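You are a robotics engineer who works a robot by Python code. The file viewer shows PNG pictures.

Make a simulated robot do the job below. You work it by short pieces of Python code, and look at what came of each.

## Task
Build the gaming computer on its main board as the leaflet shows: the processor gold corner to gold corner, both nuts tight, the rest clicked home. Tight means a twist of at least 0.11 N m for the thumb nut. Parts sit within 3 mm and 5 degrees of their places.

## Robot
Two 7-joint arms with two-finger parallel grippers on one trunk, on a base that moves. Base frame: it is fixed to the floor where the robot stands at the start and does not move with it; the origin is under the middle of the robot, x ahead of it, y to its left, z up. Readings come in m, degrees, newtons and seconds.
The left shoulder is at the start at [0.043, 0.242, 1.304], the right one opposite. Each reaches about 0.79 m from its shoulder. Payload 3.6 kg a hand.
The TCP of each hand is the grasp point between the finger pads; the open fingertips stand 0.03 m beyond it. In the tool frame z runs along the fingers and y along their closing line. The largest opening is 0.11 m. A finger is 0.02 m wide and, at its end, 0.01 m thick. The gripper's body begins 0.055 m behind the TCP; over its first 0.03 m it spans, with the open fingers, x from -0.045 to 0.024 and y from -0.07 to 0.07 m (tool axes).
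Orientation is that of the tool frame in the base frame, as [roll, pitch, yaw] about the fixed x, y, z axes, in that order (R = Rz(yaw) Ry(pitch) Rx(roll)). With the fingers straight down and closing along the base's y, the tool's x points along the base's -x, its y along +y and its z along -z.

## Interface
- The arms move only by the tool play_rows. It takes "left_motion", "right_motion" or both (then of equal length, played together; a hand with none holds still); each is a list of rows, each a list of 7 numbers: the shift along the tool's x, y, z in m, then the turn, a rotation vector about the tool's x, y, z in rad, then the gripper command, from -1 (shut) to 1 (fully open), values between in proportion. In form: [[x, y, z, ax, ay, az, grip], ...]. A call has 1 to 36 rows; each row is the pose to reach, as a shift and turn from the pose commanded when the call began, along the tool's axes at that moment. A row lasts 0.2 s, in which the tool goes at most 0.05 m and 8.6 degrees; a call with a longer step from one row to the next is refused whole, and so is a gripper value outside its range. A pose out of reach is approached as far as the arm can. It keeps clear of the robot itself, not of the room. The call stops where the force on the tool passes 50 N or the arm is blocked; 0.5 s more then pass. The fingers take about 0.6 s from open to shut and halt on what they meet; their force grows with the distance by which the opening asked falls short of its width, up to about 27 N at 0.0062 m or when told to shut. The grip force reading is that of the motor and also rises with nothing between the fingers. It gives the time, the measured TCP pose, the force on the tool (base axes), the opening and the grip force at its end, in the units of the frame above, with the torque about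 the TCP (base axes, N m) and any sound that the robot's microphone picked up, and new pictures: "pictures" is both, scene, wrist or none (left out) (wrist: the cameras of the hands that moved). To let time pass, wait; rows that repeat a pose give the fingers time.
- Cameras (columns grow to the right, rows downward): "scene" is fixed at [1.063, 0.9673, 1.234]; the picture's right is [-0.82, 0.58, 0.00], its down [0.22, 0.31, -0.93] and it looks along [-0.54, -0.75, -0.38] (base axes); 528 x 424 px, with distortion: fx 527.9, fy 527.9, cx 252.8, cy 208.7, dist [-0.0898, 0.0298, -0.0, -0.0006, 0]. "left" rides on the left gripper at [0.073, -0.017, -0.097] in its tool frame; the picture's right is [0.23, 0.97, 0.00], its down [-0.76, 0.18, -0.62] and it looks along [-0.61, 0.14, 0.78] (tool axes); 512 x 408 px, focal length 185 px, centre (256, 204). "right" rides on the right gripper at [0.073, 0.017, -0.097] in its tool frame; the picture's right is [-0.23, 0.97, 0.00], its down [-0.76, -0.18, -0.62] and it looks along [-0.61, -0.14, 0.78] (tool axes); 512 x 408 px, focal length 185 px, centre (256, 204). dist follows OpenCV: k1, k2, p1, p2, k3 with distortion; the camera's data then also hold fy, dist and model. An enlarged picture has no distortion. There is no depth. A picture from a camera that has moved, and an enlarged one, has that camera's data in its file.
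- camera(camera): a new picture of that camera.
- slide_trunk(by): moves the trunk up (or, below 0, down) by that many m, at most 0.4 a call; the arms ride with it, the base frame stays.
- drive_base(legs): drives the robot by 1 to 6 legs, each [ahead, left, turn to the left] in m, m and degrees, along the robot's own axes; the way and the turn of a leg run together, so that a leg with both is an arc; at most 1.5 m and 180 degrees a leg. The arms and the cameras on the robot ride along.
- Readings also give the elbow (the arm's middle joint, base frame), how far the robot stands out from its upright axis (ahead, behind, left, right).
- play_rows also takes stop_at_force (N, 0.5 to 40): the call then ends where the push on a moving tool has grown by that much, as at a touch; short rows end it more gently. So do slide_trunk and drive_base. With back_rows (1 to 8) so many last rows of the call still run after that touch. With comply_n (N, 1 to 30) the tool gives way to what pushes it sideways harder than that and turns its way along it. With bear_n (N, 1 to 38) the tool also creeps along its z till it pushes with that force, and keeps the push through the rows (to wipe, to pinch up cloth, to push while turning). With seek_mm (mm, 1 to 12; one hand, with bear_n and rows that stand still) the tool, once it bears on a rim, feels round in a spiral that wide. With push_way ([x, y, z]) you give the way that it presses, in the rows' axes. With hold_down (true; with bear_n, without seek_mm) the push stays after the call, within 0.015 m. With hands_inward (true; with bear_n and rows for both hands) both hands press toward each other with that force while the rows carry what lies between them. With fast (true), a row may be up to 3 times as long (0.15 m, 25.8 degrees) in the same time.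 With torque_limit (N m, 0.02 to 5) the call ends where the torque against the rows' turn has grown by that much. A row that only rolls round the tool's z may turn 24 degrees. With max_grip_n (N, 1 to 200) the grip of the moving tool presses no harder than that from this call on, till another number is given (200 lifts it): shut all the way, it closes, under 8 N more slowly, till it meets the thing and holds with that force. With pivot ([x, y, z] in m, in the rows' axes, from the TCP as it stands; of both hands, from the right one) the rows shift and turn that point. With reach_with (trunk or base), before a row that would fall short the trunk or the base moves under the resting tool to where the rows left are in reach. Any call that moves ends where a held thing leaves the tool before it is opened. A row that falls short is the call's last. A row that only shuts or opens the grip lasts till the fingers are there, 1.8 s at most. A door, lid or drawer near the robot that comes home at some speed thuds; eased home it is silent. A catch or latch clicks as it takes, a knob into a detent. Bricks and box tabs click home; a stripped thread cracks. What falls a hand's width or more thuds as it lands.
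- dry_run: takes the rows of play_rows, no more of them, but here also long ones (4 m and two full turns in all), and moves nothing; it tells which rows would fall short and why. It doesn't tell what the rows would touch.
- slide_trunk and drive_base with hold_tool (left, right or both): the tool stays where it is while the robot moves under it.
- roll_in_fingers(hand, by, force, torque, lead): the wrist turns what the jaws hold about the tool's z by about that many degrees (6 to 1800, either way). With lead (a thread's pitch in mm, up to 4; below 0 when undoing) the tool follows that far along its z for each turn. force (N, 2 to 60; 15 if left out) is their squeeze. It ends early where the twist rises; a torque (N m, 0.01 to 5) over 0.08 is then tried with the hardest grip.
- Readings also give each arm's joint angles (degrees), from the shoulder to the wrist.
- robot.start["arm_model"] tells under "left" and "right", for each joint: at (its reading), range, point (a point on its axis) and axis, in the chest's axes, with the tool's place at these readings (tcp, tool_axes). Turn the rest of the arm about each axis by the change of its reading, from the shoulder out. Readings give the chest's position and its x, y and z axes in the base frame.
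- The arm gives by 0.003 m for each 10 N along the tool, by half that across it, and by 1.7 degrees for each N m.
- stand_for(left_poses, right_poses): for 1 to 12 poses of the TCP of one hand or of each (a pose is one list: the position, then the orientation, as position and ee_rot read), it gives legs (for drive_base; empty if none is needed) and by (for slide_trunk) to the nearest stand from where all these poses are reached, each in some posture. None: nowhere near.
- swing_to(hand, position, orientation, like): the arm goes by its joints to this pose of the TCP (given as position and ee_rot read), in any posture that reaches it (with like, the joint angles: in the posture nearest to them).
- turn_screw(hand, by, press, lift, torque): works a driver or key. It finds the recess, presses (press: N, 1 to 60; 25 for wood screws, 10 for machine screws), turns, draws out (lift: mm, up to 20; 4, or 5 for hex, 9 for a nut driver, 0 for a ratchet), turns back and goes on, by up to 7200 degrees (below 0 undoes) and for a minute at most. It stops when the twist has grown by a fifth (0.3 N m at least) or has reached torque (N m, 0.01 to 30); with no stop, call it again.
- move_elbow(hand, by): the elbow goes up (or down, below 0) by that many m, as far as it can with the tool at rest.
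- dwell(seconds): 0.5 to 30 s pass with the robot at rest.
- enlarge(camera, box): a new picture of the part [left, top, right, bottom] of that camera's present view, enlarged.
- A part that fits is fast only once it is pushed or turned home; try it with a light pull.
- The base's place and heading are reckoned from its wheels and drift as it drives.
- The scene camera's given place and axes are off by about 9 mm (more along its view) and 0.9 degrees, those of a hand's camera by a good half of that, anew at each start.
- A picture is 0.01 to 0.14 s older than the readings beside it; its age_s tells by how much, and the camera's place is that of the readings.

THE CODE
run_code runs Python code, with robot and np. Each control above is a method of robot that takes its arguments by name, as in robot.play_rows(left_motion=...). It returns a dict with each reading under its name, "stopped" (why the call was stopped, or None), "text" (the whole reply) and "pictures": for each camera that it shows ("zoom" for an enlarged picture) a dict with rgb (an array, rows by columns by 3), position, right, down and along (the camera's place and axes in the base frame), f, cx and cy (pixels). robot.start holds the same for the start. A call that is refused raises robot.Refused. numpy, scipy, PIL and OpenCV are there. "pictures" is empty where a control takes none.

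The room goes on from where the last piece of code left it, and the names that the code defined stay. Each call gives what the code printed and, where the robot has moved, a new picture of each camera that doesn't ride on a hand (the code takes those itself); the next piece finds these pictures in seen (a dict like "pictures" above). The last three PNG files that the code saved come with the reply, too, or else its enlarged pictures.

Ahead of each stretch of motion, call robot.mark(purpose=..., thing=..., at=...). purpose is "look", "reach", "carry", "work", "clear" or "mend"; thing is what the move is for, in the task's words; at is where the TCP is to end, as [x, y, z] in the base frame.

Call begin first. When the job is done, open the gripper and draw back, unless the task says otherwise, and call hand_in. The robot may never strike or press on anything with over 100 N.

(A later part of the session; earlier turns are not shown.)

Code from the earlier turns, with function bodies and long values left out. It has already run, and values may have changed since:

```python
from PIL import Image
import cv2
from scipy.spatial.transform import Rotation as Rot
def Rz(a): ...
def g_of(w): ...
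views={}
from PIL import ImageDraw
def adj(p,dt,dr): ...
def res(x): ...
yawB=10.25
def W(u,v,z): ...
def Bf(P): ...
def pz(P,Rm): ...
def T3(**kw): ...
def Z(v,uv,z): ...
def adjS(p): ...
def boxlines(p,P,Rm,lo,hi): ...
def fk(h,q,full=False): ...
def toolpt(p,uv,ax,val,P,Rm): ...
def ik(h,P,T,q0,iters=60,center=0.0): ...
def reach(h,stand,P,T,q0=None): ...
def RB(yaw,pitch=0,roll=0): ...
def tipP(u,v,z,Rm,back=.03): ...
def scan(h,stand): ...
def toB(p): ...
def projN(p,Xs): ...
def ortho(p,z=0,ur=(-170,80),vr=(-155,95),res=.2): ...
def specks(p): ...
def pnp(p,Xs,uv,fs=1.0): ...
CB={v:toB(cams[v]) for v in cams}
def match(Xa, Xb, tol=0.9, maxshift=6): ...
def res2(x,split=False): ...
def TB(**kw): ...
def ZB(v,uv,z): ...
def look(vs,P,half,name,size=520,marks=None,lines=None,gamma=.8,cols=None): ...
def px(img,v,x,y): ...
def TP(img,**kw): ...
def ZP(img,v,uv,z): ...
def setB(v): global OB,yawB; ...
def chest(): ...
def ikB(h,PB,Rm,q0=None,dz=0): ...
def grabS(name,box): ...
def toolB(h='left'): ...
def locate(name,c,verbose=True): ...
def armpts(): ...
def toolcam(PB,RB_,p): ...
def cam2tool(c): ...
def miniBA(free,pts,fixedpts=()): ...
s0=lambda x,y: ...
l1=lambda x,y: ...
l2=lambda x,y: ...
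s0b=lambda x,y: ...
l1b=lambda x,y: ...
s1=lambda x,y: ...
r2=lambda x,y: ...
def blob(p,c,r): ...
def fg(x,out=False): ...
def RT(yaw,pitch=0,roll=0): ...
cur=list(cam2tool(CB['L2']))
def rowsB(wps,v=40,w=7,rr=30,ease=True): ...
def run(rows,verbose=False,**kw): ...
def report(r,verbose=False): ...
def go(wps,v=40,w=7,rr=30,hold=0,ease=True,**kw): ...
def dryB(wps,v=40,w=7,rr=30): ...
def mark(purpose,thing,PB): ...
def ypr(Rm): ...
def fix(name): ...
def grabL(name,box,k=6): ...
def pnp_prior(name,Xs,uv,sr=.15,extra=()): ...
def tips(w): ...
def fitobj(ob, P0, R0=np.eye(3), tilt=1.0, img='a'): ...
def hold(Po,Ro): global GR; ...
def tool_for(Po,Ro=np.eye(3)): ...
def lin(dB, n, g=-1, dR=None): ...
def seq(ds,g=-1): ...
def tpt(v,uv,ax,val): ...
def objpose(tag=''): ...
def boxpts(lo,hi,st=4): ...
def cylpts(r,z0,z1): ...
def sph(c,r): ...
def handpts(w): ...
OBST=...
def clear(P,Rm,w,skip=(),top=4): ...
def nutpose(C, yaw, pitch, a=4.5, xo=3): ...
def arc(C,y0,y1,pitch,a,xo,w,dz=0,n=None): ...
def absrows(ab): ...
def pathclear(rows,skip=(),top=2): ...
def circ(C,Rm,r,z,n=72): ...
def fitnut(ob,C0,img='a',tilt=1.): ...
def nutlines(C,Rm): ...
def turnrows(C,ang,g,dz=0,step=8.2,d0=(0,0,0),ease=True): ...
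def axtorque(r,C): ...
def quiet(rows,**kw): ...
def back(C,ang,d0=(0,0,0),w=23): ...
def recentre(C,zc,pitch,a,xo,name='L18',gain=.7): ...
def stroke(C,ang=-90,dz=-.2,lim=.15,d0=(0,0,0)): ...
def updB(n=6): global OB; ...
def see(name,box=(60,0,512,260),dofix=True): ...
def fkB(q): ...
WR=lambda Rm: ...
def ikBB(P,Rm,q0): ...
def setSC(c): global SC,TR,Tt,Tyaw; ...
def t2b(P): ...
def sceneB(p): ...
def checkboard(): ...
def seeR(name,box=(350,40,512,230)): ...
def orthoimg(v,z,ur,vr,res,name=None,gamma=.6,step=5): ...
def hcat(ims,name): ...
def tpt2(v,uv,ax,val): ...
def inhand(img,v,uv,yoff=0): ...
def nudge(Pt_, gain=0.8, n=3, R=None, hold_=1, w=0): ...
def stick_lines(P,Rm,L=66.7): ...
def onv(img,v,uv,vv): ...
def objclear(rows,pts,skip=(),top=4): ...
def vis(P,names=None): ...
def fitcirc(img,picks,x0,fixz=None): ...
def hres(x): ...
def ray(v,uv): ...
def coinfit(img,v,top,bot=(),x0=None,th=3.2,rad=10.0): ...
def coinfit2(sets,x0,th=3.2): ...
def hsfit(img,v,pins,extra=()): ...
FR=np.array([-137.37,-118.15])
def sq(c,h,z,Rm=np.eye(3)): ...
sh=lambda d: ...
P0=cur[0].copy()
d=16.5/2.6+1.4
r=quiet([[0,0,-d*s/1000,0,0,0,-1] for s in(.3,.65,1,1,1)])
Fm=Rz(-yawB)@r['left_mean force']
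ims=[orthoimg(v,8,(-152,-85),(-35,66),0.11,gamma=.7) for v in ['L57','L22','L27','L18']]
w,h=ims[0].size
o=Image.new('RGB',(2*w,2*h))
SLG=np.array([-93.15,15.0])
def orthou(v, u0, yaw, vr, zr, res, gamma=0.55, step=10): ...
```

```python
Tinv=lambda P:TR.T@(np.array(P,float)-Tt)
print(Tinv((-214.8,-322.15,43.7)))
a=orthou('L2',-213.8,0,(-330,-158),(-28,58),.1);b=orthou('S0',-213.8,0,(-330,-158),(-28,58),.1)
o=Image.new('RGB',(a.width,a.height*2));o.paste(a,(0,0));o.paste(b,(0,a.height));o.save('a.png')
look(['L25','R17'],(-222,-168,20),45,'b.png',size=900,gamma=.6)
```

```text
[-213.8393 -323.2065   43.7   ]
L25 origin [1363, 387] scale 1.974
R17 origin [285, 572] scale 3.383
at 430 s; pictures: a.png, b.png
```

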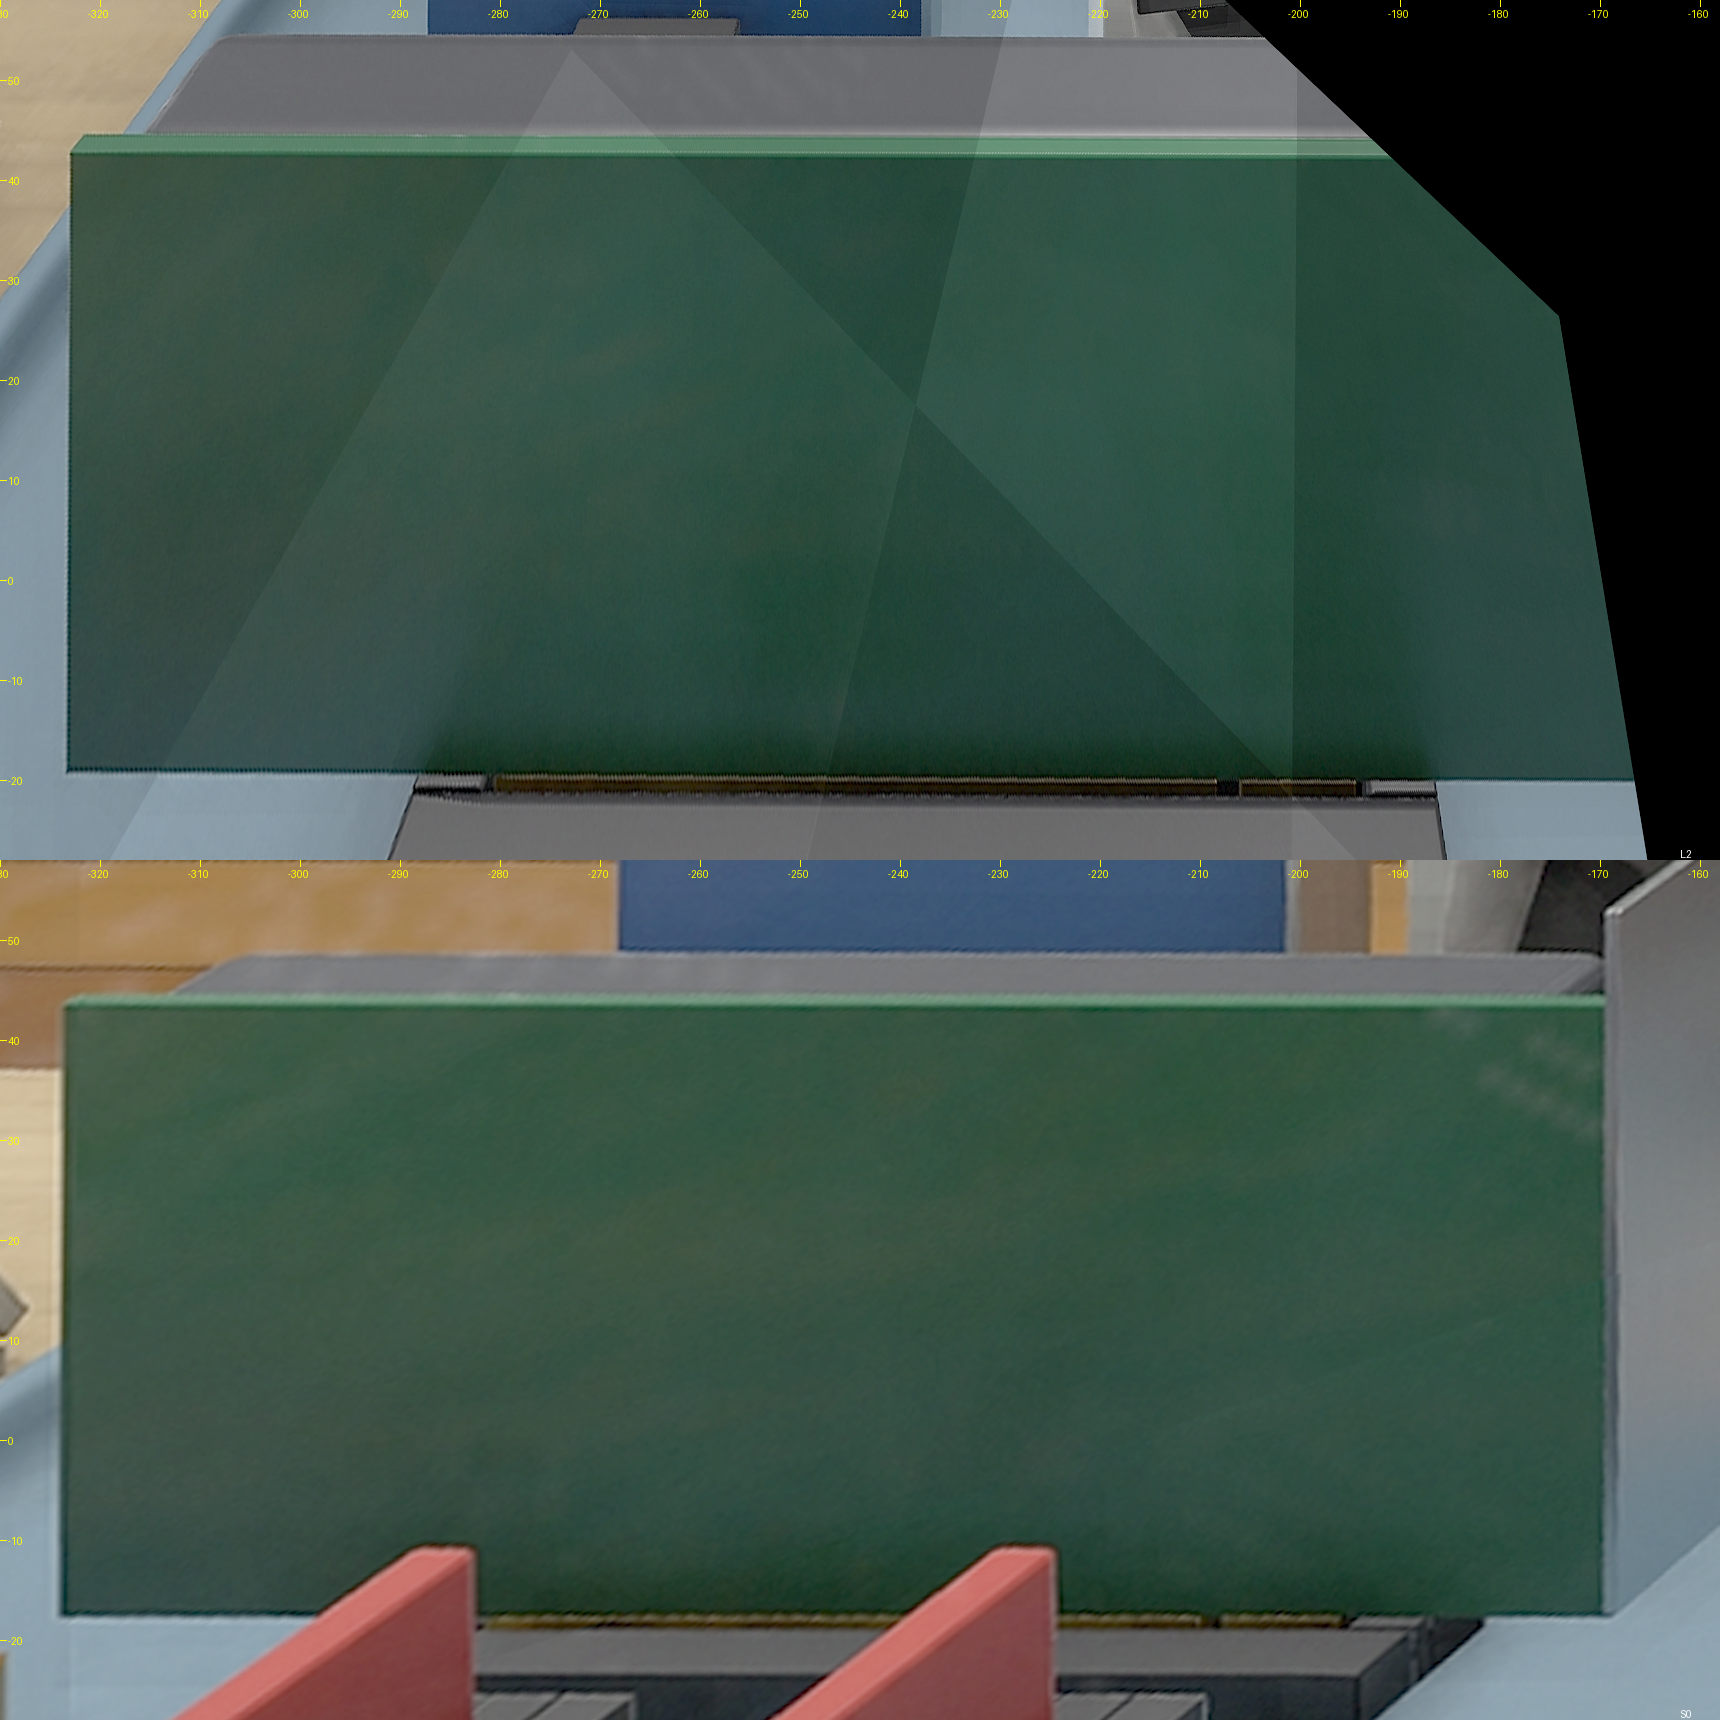

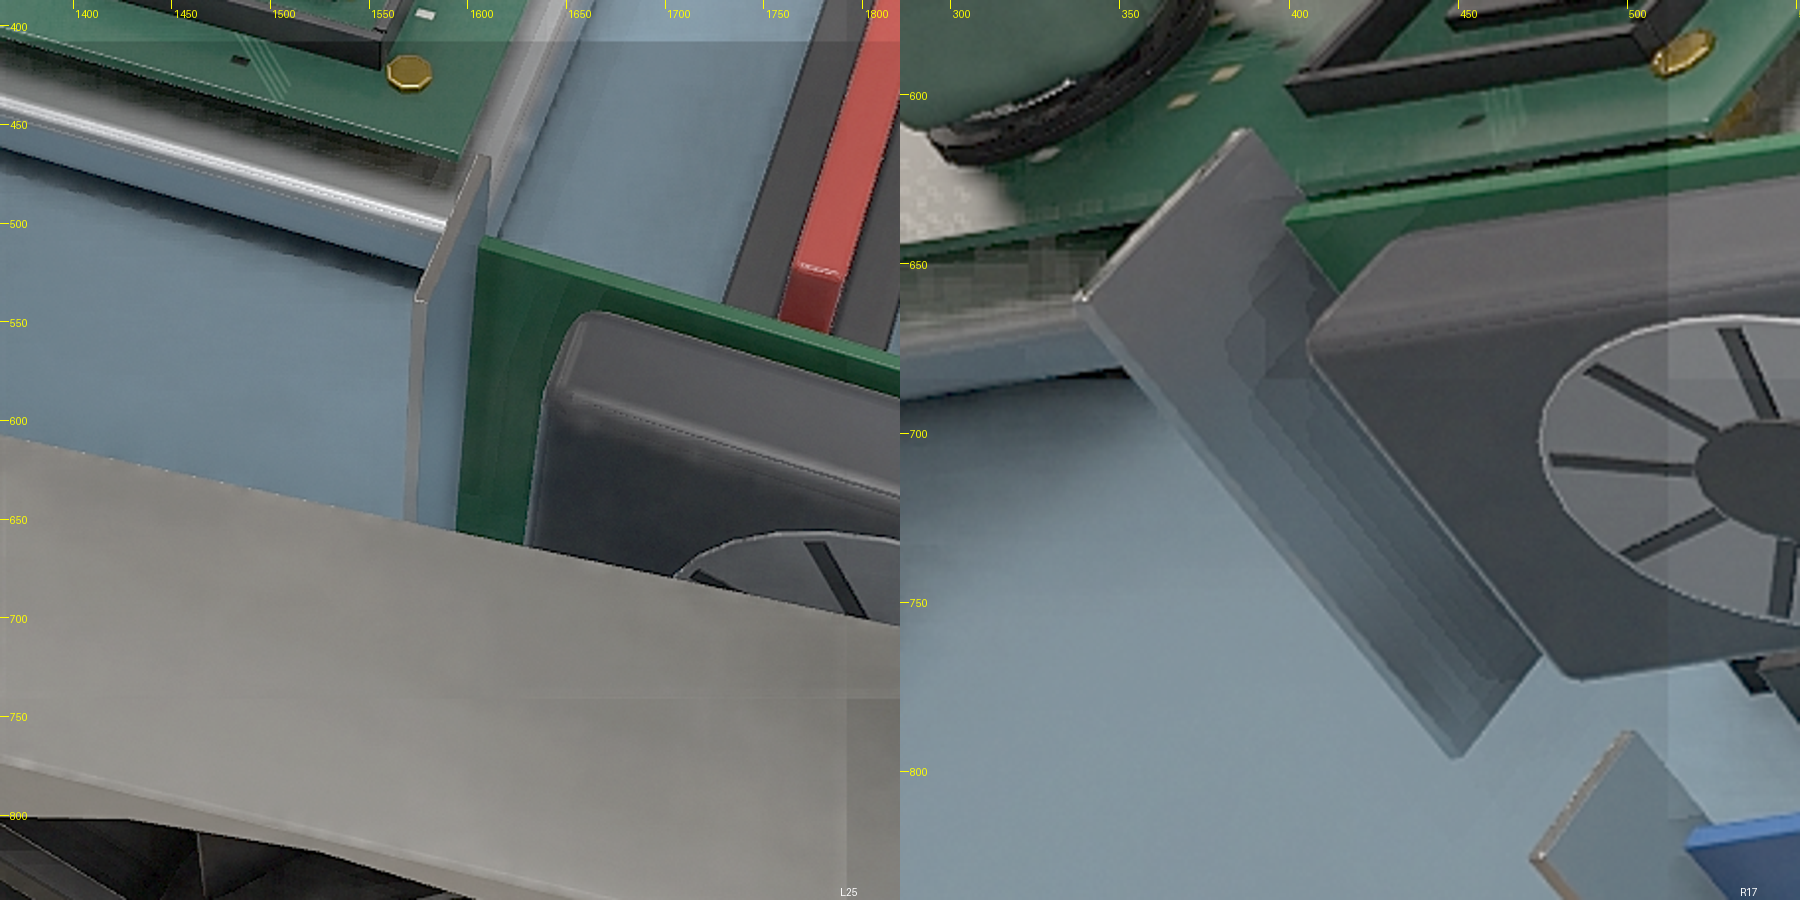

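```python
Pt_,Rt_=tool_for((-171.07,-315.9,-23.8),Rz(28.66));CB['L59']=toolcam(Pt_,Rt_,views['L59'])
im=orthoimg('L59',43.7,(-240,-205),(-330,-250),.06,gamma=.5,step=5);im.save('a.png')
im=orthoimg('L59',37.5,(-240,-205),(-330,-250),.06,gamma=.5,step=5);im.save('b.png')
print('bracket',TP('b',L25=(483,156),R17=(1243,130)),TP('b',L25=(419,300),R17=(1083,298)))
print('pcb left top',TP('b',L25=(480,248),R17=(1285,218)))
print('shroud',TP('b',L25=(560,395),R17=(1318,325)),TP('b',L25=(590,312),R17=(1400,238)))
```

```text
bracket (array([-212.1 , -166.35,   53.73]), array([0.02, 0.02])) (array([-229.28, -166.09,   53.26]), array([0.02, 0.02]))
pcb left top (array([-214.58, -167.46,   43.91]), array([0.13, 0.13]))
shroud (array([-225.91, -178.92,   41.17]), array([0.31, 0.31])) (array([-216.24, -178.81,   40.97]), array([0.05, 0.05]))
at 430 s; pictures: a.png, b.png
```

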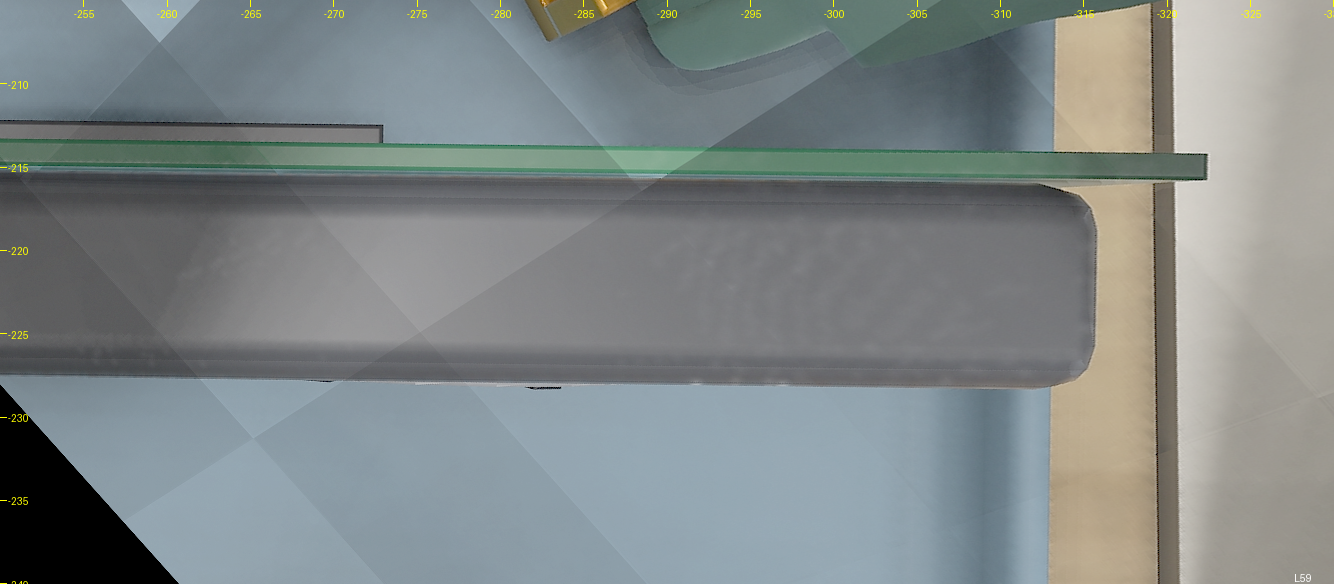

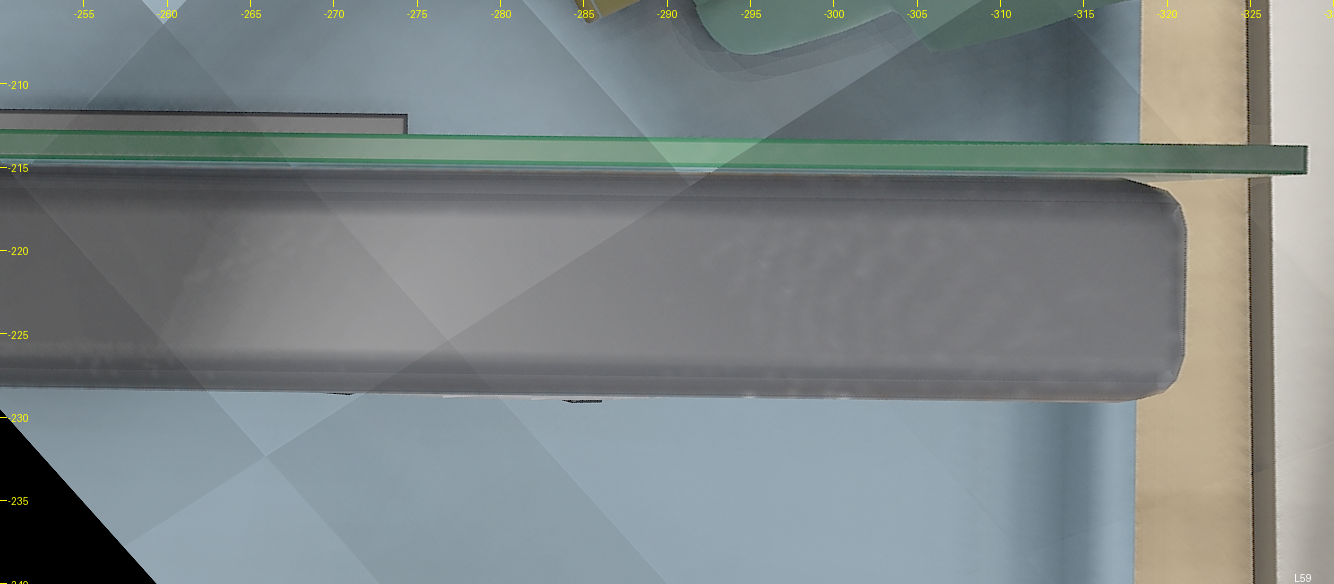

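```python
P0=cur[0].copy();R0_=cur[1].copy()
r=quiet(seq([(0,0,.9)]*3));Fm=Rz(-yawB)@r['left_mean force'];print('pull',Fm)
cur[0]=P0+[-Fm[0]/3.5,-Fm[1]/3.5,-Fm[2]/2.6]
OBST['hs']=((-155.5,-136.3,0),(-119.2,-100,18.8));OBST['gpuT']=((-228.5,-322.5,-24),(-213,-167,44));OBST['gpuBr']=((-230,-168,-24),(-211.5,-165.5,54))
OBST['wifiT']=((-284,-322,-24),(-273,-246,42))
Rg=RT(-90.68,0,0);Pg=np.array([-220.45,-237.5,59.6])
P0=cur[0].copy()
wps=[(P0+[0,0,26],R0_,43,14),((-190,-200,100),Rg,28),(Pg+[0,0,34],Rg,26),(Pg,Rg,26,11)]
mark('clear','heat sink',P0+[0,0,26])
r=quiet(absrows([(P0,R0_,43)]))
rows=rowsB(wps,v=36,rr=16);HELD=0
pathclear(rows,top=4);d=robot.dry_run(left_motion=rows)['text'];print(len(rows),d)
mark('reach','graphics card',Pg)
if 'every row' in d:
    r=run(rows+[rows[-1]]);see('L64')
    Image.fromarray(CB['L64']['rgb'][::2,::2]).save('a.png')
```

```text
pull [ 2.2666 -2.8333 -4.43  ]
clearance [(2.7, 'tips', 'hs', 0), (4.8, 'tips', 'gpuT', 9), (4.8, 'tips', 'gpuT', 10), (4.8, 'tips', 'gpuT', 11), (6.4, 'tips', 'gpuT', 8), (9.5, 'tips', 'hs', 1)]
12 every row is in reach
t 434.5 stopped: None | read [-219.7 -240.8   59.1] est [-220.5 -237.5   59.6] F [ 0.3 -0.1 -0.4] T [ 0.01 -0.03  0.04] w 0.0262 gf 0.1 q [54.3, 40.0, -88.8, 105.8, 80.9, -90.6, 37.0] elbow [-192.   35.  332.]
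L64 specks 6 median err 0.16 spread [83.  8.]
seen [-220.04 -238.13   59.82] [-90.51  -0.07   0.24] est was [-220.45 -237.5    59.6 ] [-90.68   0.     0.  ]
at 435 s; pictures: scene, a.png
```

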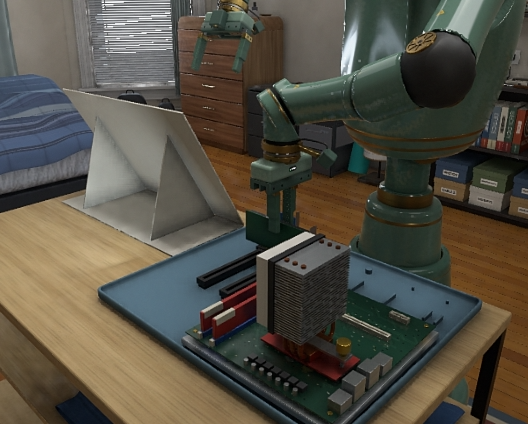

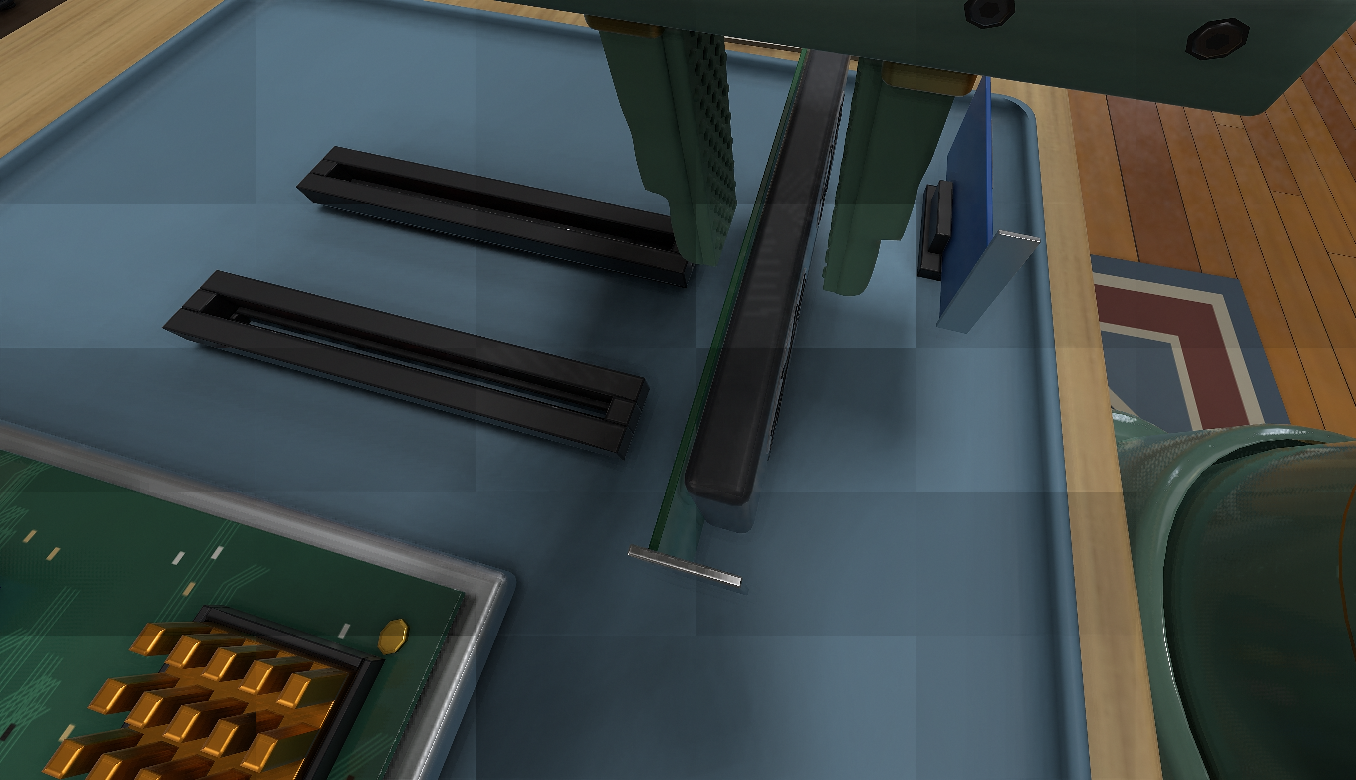

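```python
a=orthoimg('L64',43.7,(-236,-204),(-270,-160),.07,gamma=.45,step=5)
b=orthoimg('L64',53.6,(-236,-204),(-270,-160),.07,gamma=.45,step=5)
o=Image.new('RGB',(a.width,a.height*2));o.paste(a,(0,0));o.paste(b,(0,a.height));o.save('a.png')
```

```text
at 435 s; pictures: a.png
```

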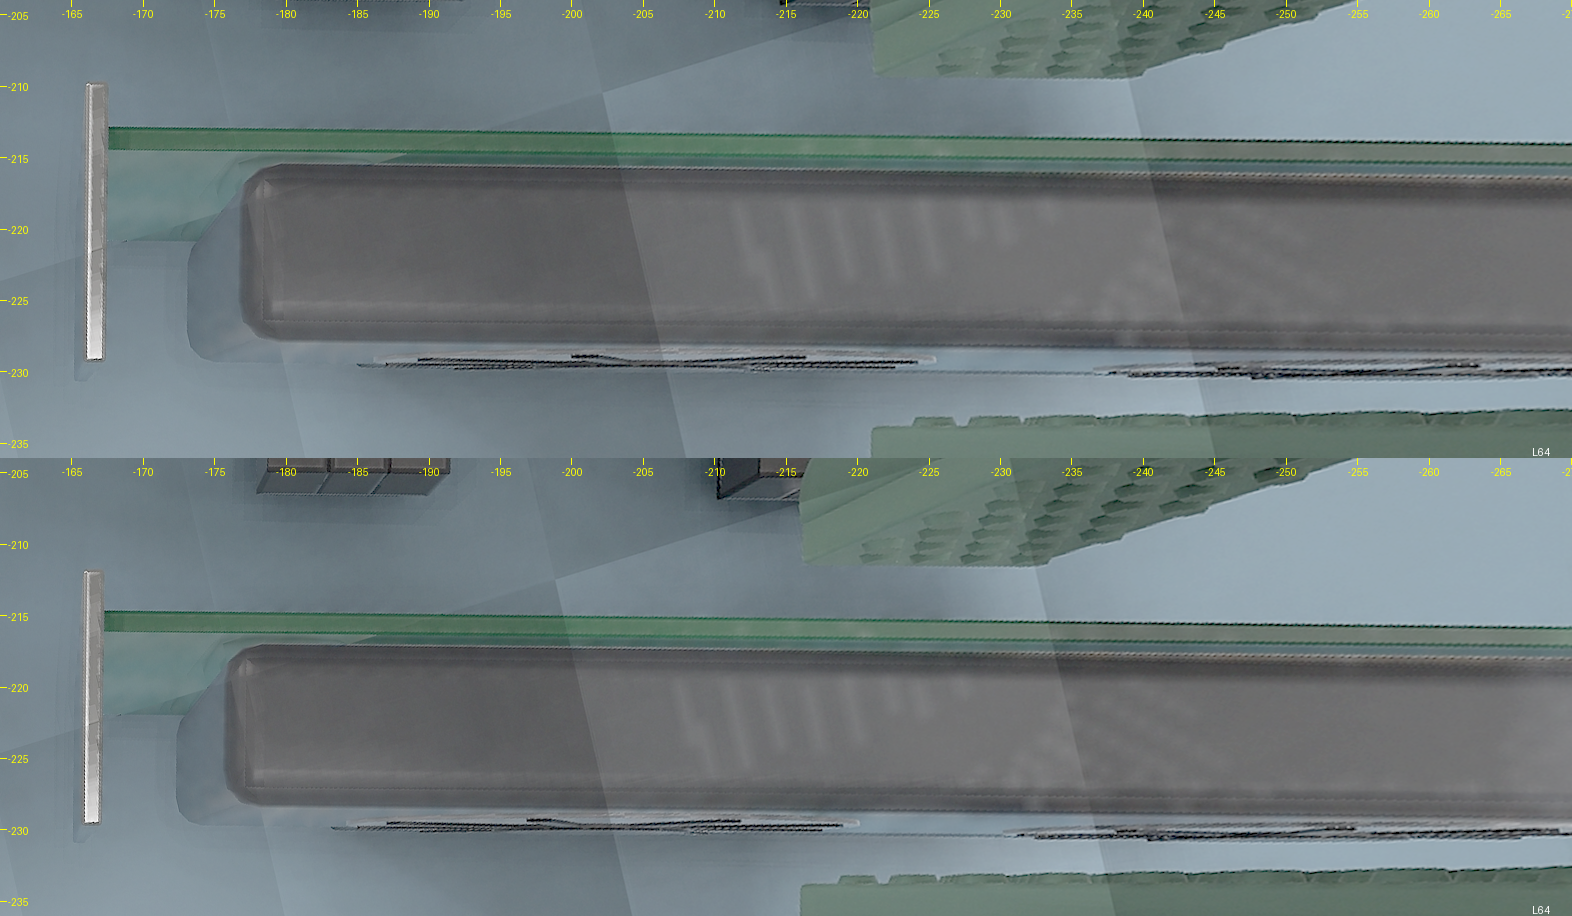

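```python
r=run(seq([(-.4,0.2,0)],g=g_of(.021))+seq([(-.4,0.2,0)]*3))
see('L65')
a=orthoimg('L65',43.7,(-236,-204),(-270,-160),.07,gamma=.45,step=5)
b=orthoimg('L65',53.6,(-236,-204),(-270,-160),.07,gamma=.45,step=5)
o=Image.new('RGB',(a.width,a.height*2));o.paste(a,(0,0));o.paste(b,(0,a.height));o.save('a.png')
seeR('R20',box=(335,40,512,200));look(['R20'],(-220,-240,20),100,'b.png',size=1100,gamma=.6)
```

```text
t 435.9 stopped: None | read [-220.3 -239.3   59.3] est [-220.4 -237.9   59.8] F [1.4 2.2 0.9] T [ 0.02 -0.1   0.02] w 0.0141 gf 26.6 q [54.2, 39.9, -88.9, 105.9, 80.8, -90.7, 37.4] elbow [-192.   35.  332.]
L65 specks 6 median err 0.04 spread [83.  8.]
seen [-220.89 -237.98   59.44] [-90.48  -0.23   0.13] est was [-220.44 -237.93   59.82] [-90.51  -0.07   0.24]
right camera not located
R20 origin [325, 369] scale 1.871
at 436 s; pictures: scene, a.png, b.png
```

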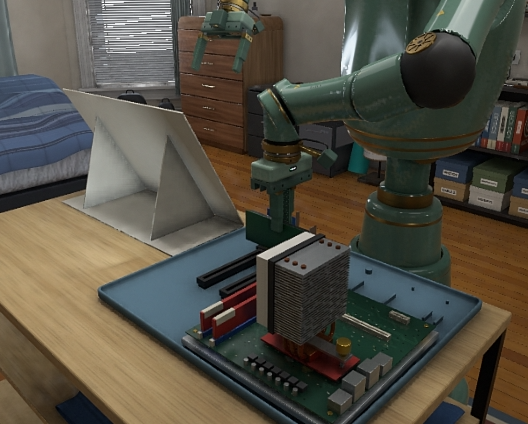

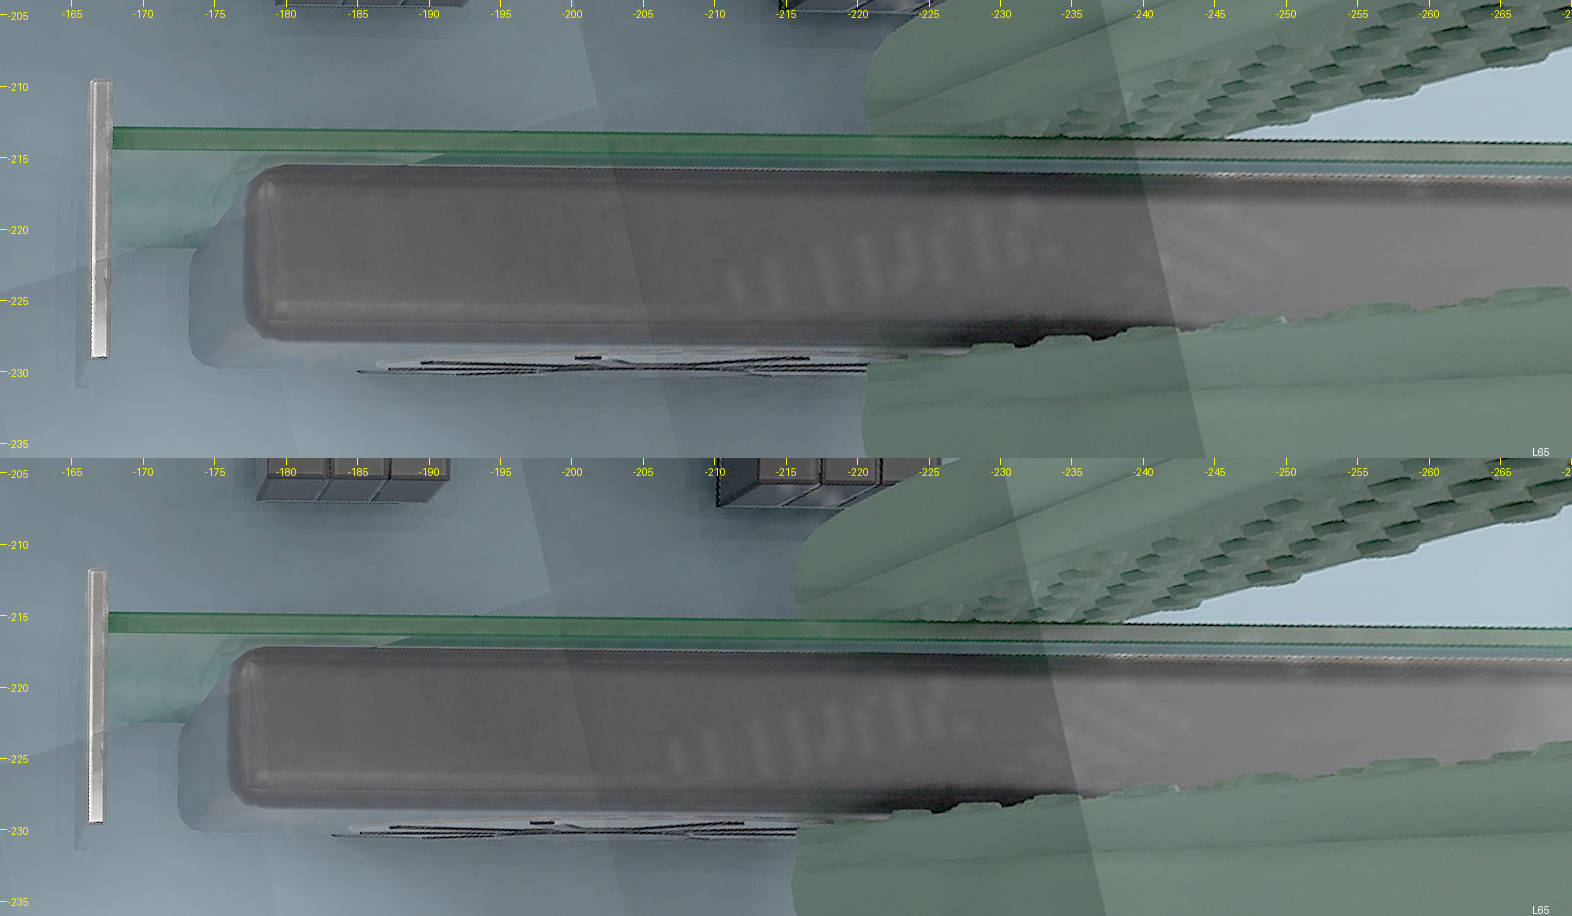

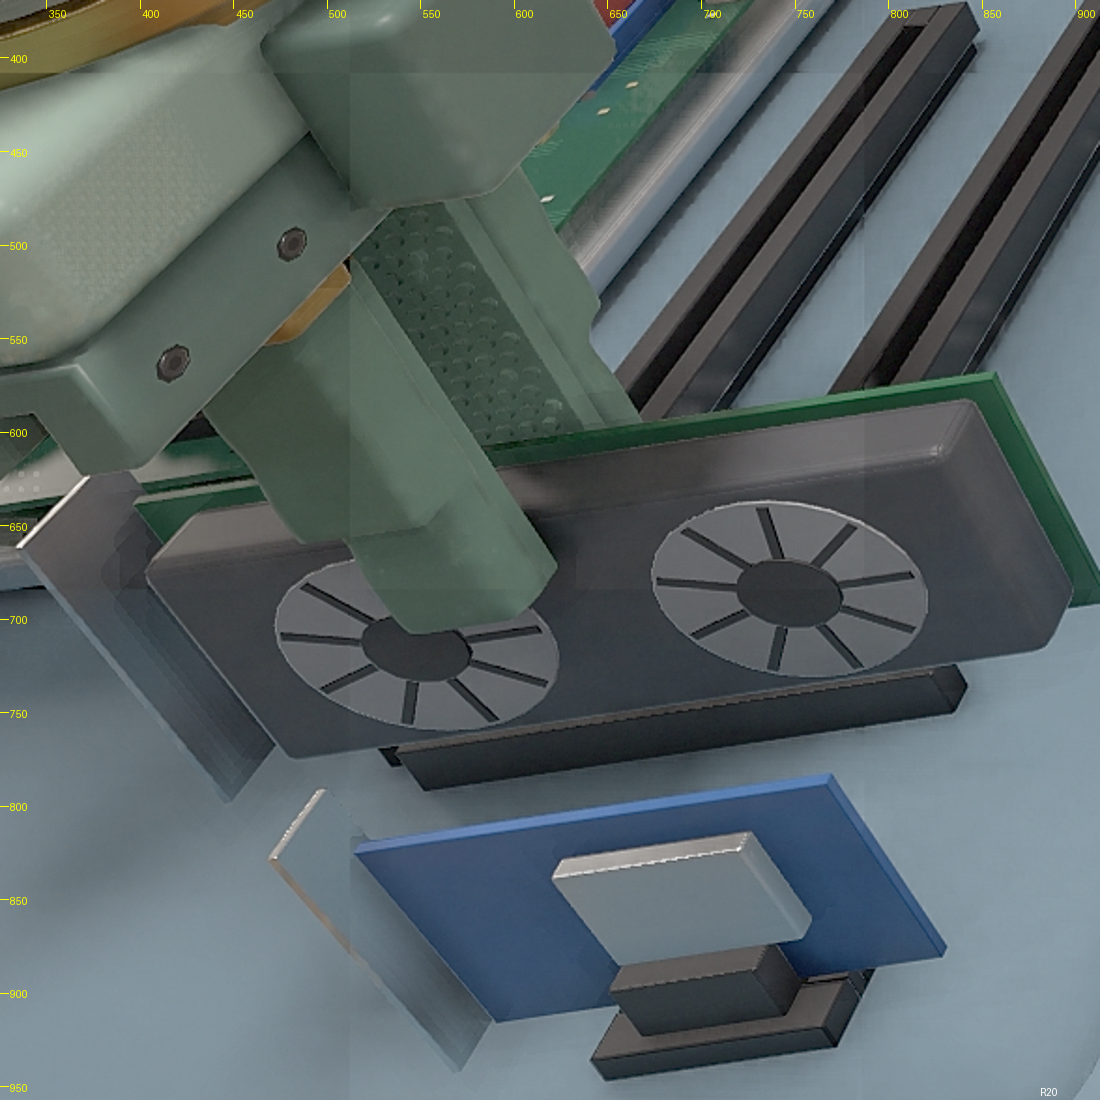

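```python
hold(np.array([-214.35,-237.5,-23.8]),Rz(-.68))
Rlean=Rot.from_rotvec([0,np.radians(-2),0]).as_matrix()
Pt,Rt=tool_for((*SLG,2.0),Rlean);print(Pt,ypr(Rt),clear(Pt,Rt,15,top=4))
Ph,_=tool_for((SLG[0]-.5,SLG[1],13),Rlean)
gpu=np.concatenate([boxpts((-.8,-42.5,0),(.8,42.5,7),2),boxpts((-14,-85,6.7),(.8,71.2,67.5),2),boxpts((-17,70,6.7),(1.6,71.2,77.5),2)])
wps=[(cur[0]+[0,0,52],cur[1],0,13),((-150,-90,122),Rt,0),(Ph+[-2,0,22],Rt,0),(Ph,Rt,0,8)]
rows=rowsB(wps,v=34,rr=22);HELD=15
OBST['pcieL']=((-97.3,-31,0),(-89,61,8));OBST['pcieS']=((-149.3,31.7,0),(-141.1,60.3,8))
objclear(rows,gpu,skip=('floor','gpuT','gpuBr'));pathclear(rows,skip=('gpuT','gpuBr'),top=3);d=robot.dry_run(left_motion=rows)['text'];print(len(rows),d)
```

```text
in hand [ 0.2   6.72 83.23]
[-102.5866   14.4457   84.9645] [-89.8   -0.22  -1.87] [(1.9, 'body', 'fins'), (8.9, 'body', 'frN'), (8.9, 'body', 'frT'), (12.5, 'body', 'fan')]
load [(23.6, 'ram2T', 0), (23.6, 'ram2T', 0), (23.6, 'ram2T', 1), (24.1, 'ram2T', 1), (26.1, 'ram2T', 2), (29.3, 'ram2T', 2), (33.5, 'ram2T', 3), (38.3, 'ram2T', 3), (41.1, 'ram2T', 4), (44.4, 'ram2T', 4), (43.1, 'ram1T', 5), (39.3, 'board', 5), (35.7, 'hs', 6), (28.7, 'hs', 6), (23.3, 'hs', 7), (19.3, 'hs', 7), (17.7, 'hs', 8), (18.6, 'hs', 8), (19.1, 'hs', 9), (19.7, 'hs', 9), (19.2, 'hs', 10), (19.7, 'hs', 10), (24.4, 'hs', 11), (23.8, 'hs', 11), (24.3, 'hs', 12), (26.7, 'pcieL', 12), (23.6, 'pcieL', 13), (20.5, 'pcieL', 13), (16.6, 'pcieL', 14), (12.8, 'pcieL', 14), (10.0, 'pcieL', 15), (7.3, 'pcieL', 15), (6.1, 'pcieL', 16), (5.0, 'pcieL', 16)]
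clearance [(12.8, 'body', 'fins', 16), (15.0, 'body', 'frN', 15), (19.6, 'body', 'frN', 14), (26.8, 'body', 'frN', 13), (31.6, 'body', 'frN', 12)]
17 every row is in reach
at 436 s; pictures: scene
```

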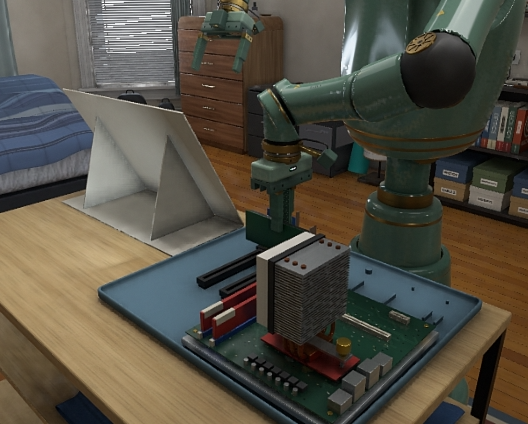

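```python
mark('carry','graphics card',Ph)
r=run(rows+[rows[-1]]);see('L66');objpose()
Image.fromarray(CB['L66']['rgb'][::2,::2]).save('a.png')
grabS('S27',[330,280,430,365]);seeR('R21',box=(380,40,512,200))
look(['S27'],(-93,25,15),55,'b.png',size=1100,gamma=.55)
look(['R21'],(-93,10,15),65,'c.png',size=1100,gamma=.55)
```

```text
t 439.7 stopped: None | read [-102.7   14.2   93.8] est [-103.1   14.4   96. ] F [-0.4 -0.5 -1.7] T [ 0.02  0.02 -0.02] w 0.0141 gf 26.5 q [49.5, 80.1, -82.4, 106.3, 87.1, -67.3, -8.2] elbow [-249.  213.  442.]
L66 specks 31 median err 0.12 spread [199. 206.]
seen [-102.01   15.31   95.46] [-89.69  -0.08  -2.01] est was [-103.09   14.45   95.96] [-89.8   -0.22  -1.87]
 object [-92.37  15.67  12.52] [-0.14 -2.14  0.11]
R21 specks 20 median err 0.07 spread [116. 113.]
S27 origin [-22, 1] scale 2.287
R21 origin [120, 344] scale 3.754
at 440 s; pictures: scene, a.png, b.png, c.png
```

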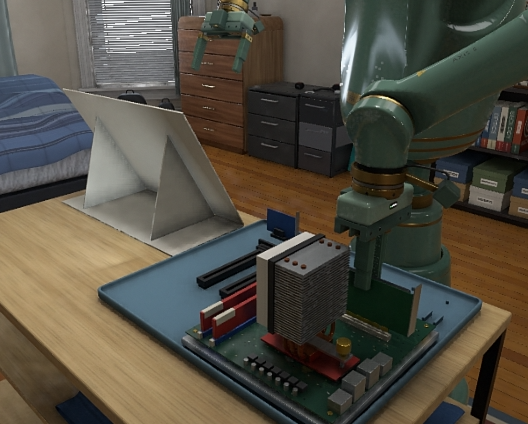

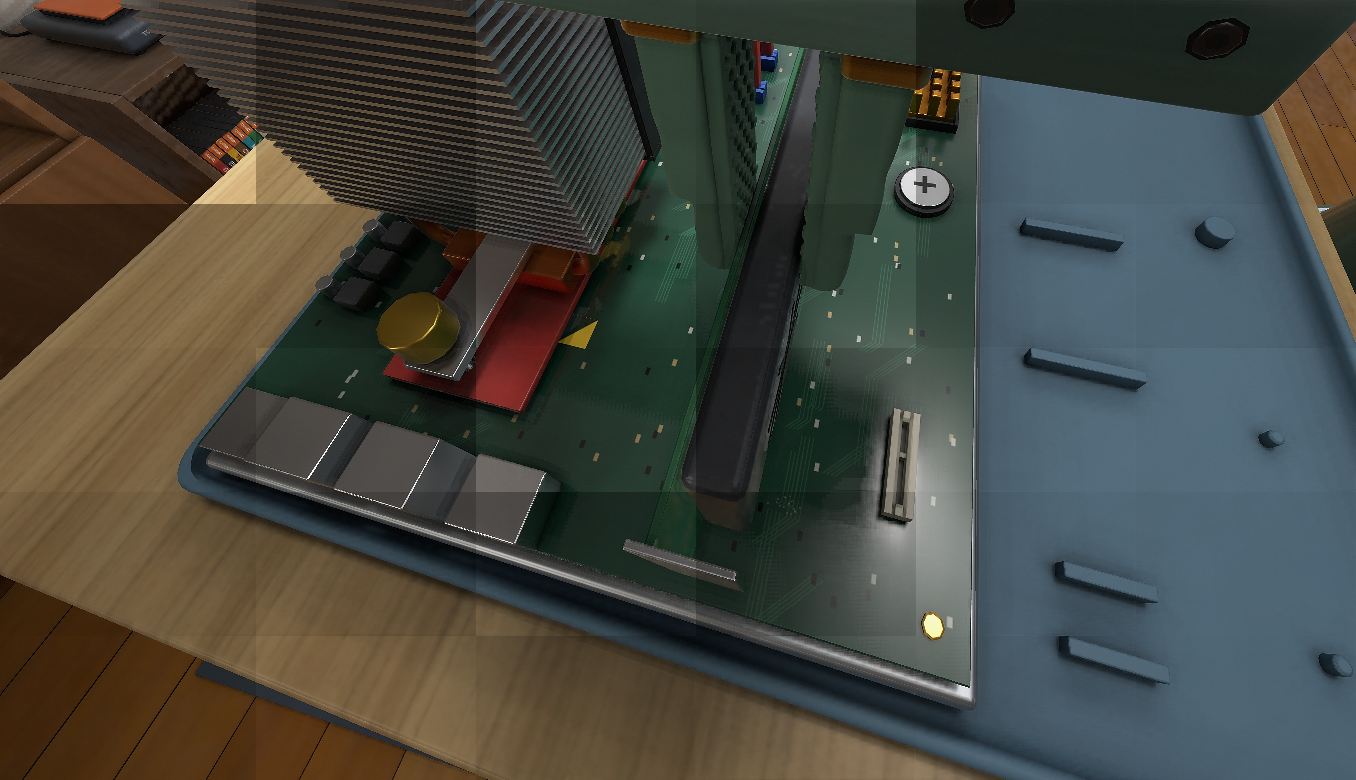

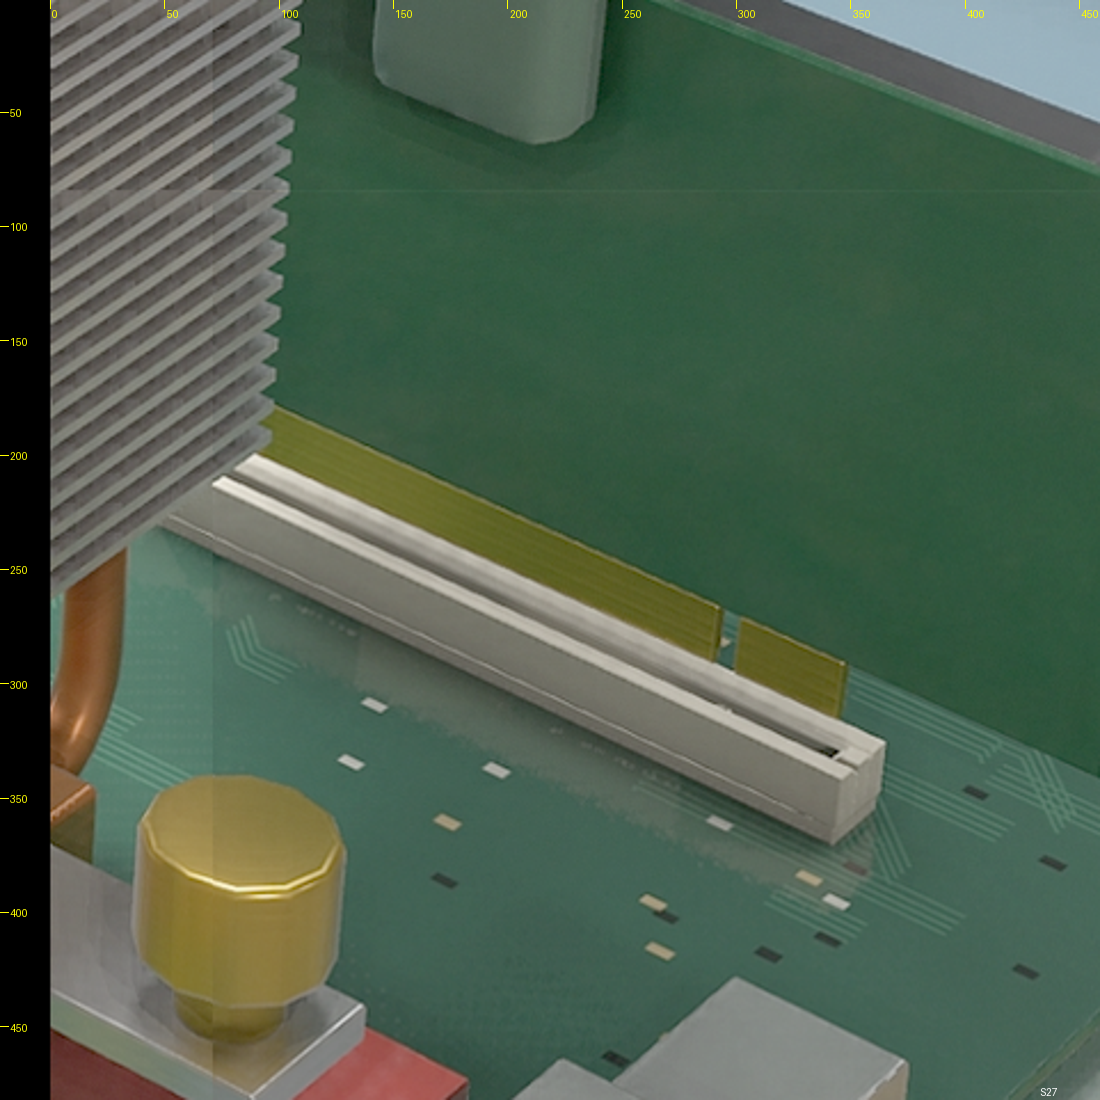

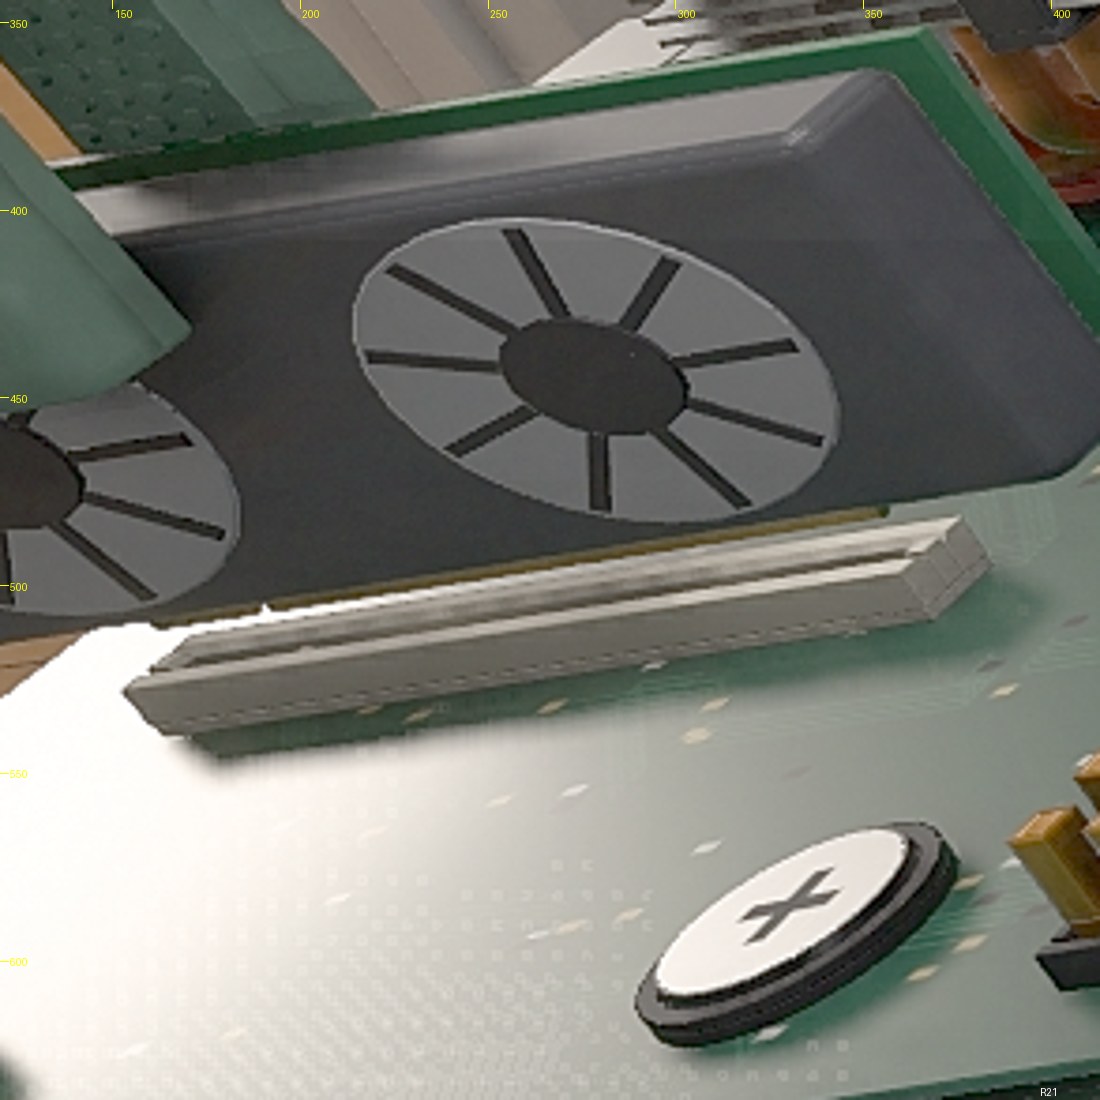

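```python
def slotlines(c,half,z=8): return [[(c[0]+a*4.1,c[1]+b*half,z) for a,b in((1,1),(1,-1),(-1,-1),(-1,1),(1,1))]]
def tongue(Po,Ro,half=42.5,side=0): return [[Po+Ro@np.array(p) for p in((side,half,6.7),(side,half,0),(side,-half,0),(side,-half,6.7))]]
Po,Ro=objpose()
look(['S27','R21'],(-93,52,11),12,'a.png',size=900,gamma=.6)
look(['R21'],(-93,-26,11),12,'b.png',size=900,gamma=.6)
a=orthoimg('L66',Po[2]+67.5,(-112,-84),(-20,92),.07,gamma=.45,step=5)
b=orthoimg('L66',Po[2]+6.7,(-112,-84),(-20,92),.07,gamma=.45,step=5)
o=Image.new('RGB',(a.width,a.height*2));o.paste(a,(0,0));o.paste(b,(0,a.height));o.save('c.png')
print([ (Po+Ro@np.array(p)).round(2) for p in((0,70,67.5),(0,0,67.5),(0,70,6.7))])
```

```text
object [-92.37  15.67  12.52] [-0.14 -2.14  0.11]
S27 origin [267, 251] scale 8.411
R21 origin [150, 485] scale 16.667
R21 origin [326, 458] scale 16.981
[array([-95.02,  85.84,  79.79]), array([-94.89,  15.84,  79.97]), array([-92.75,  85.69,  19.04])]
at 440 s; pictures: a.png, b.png, c.png
```

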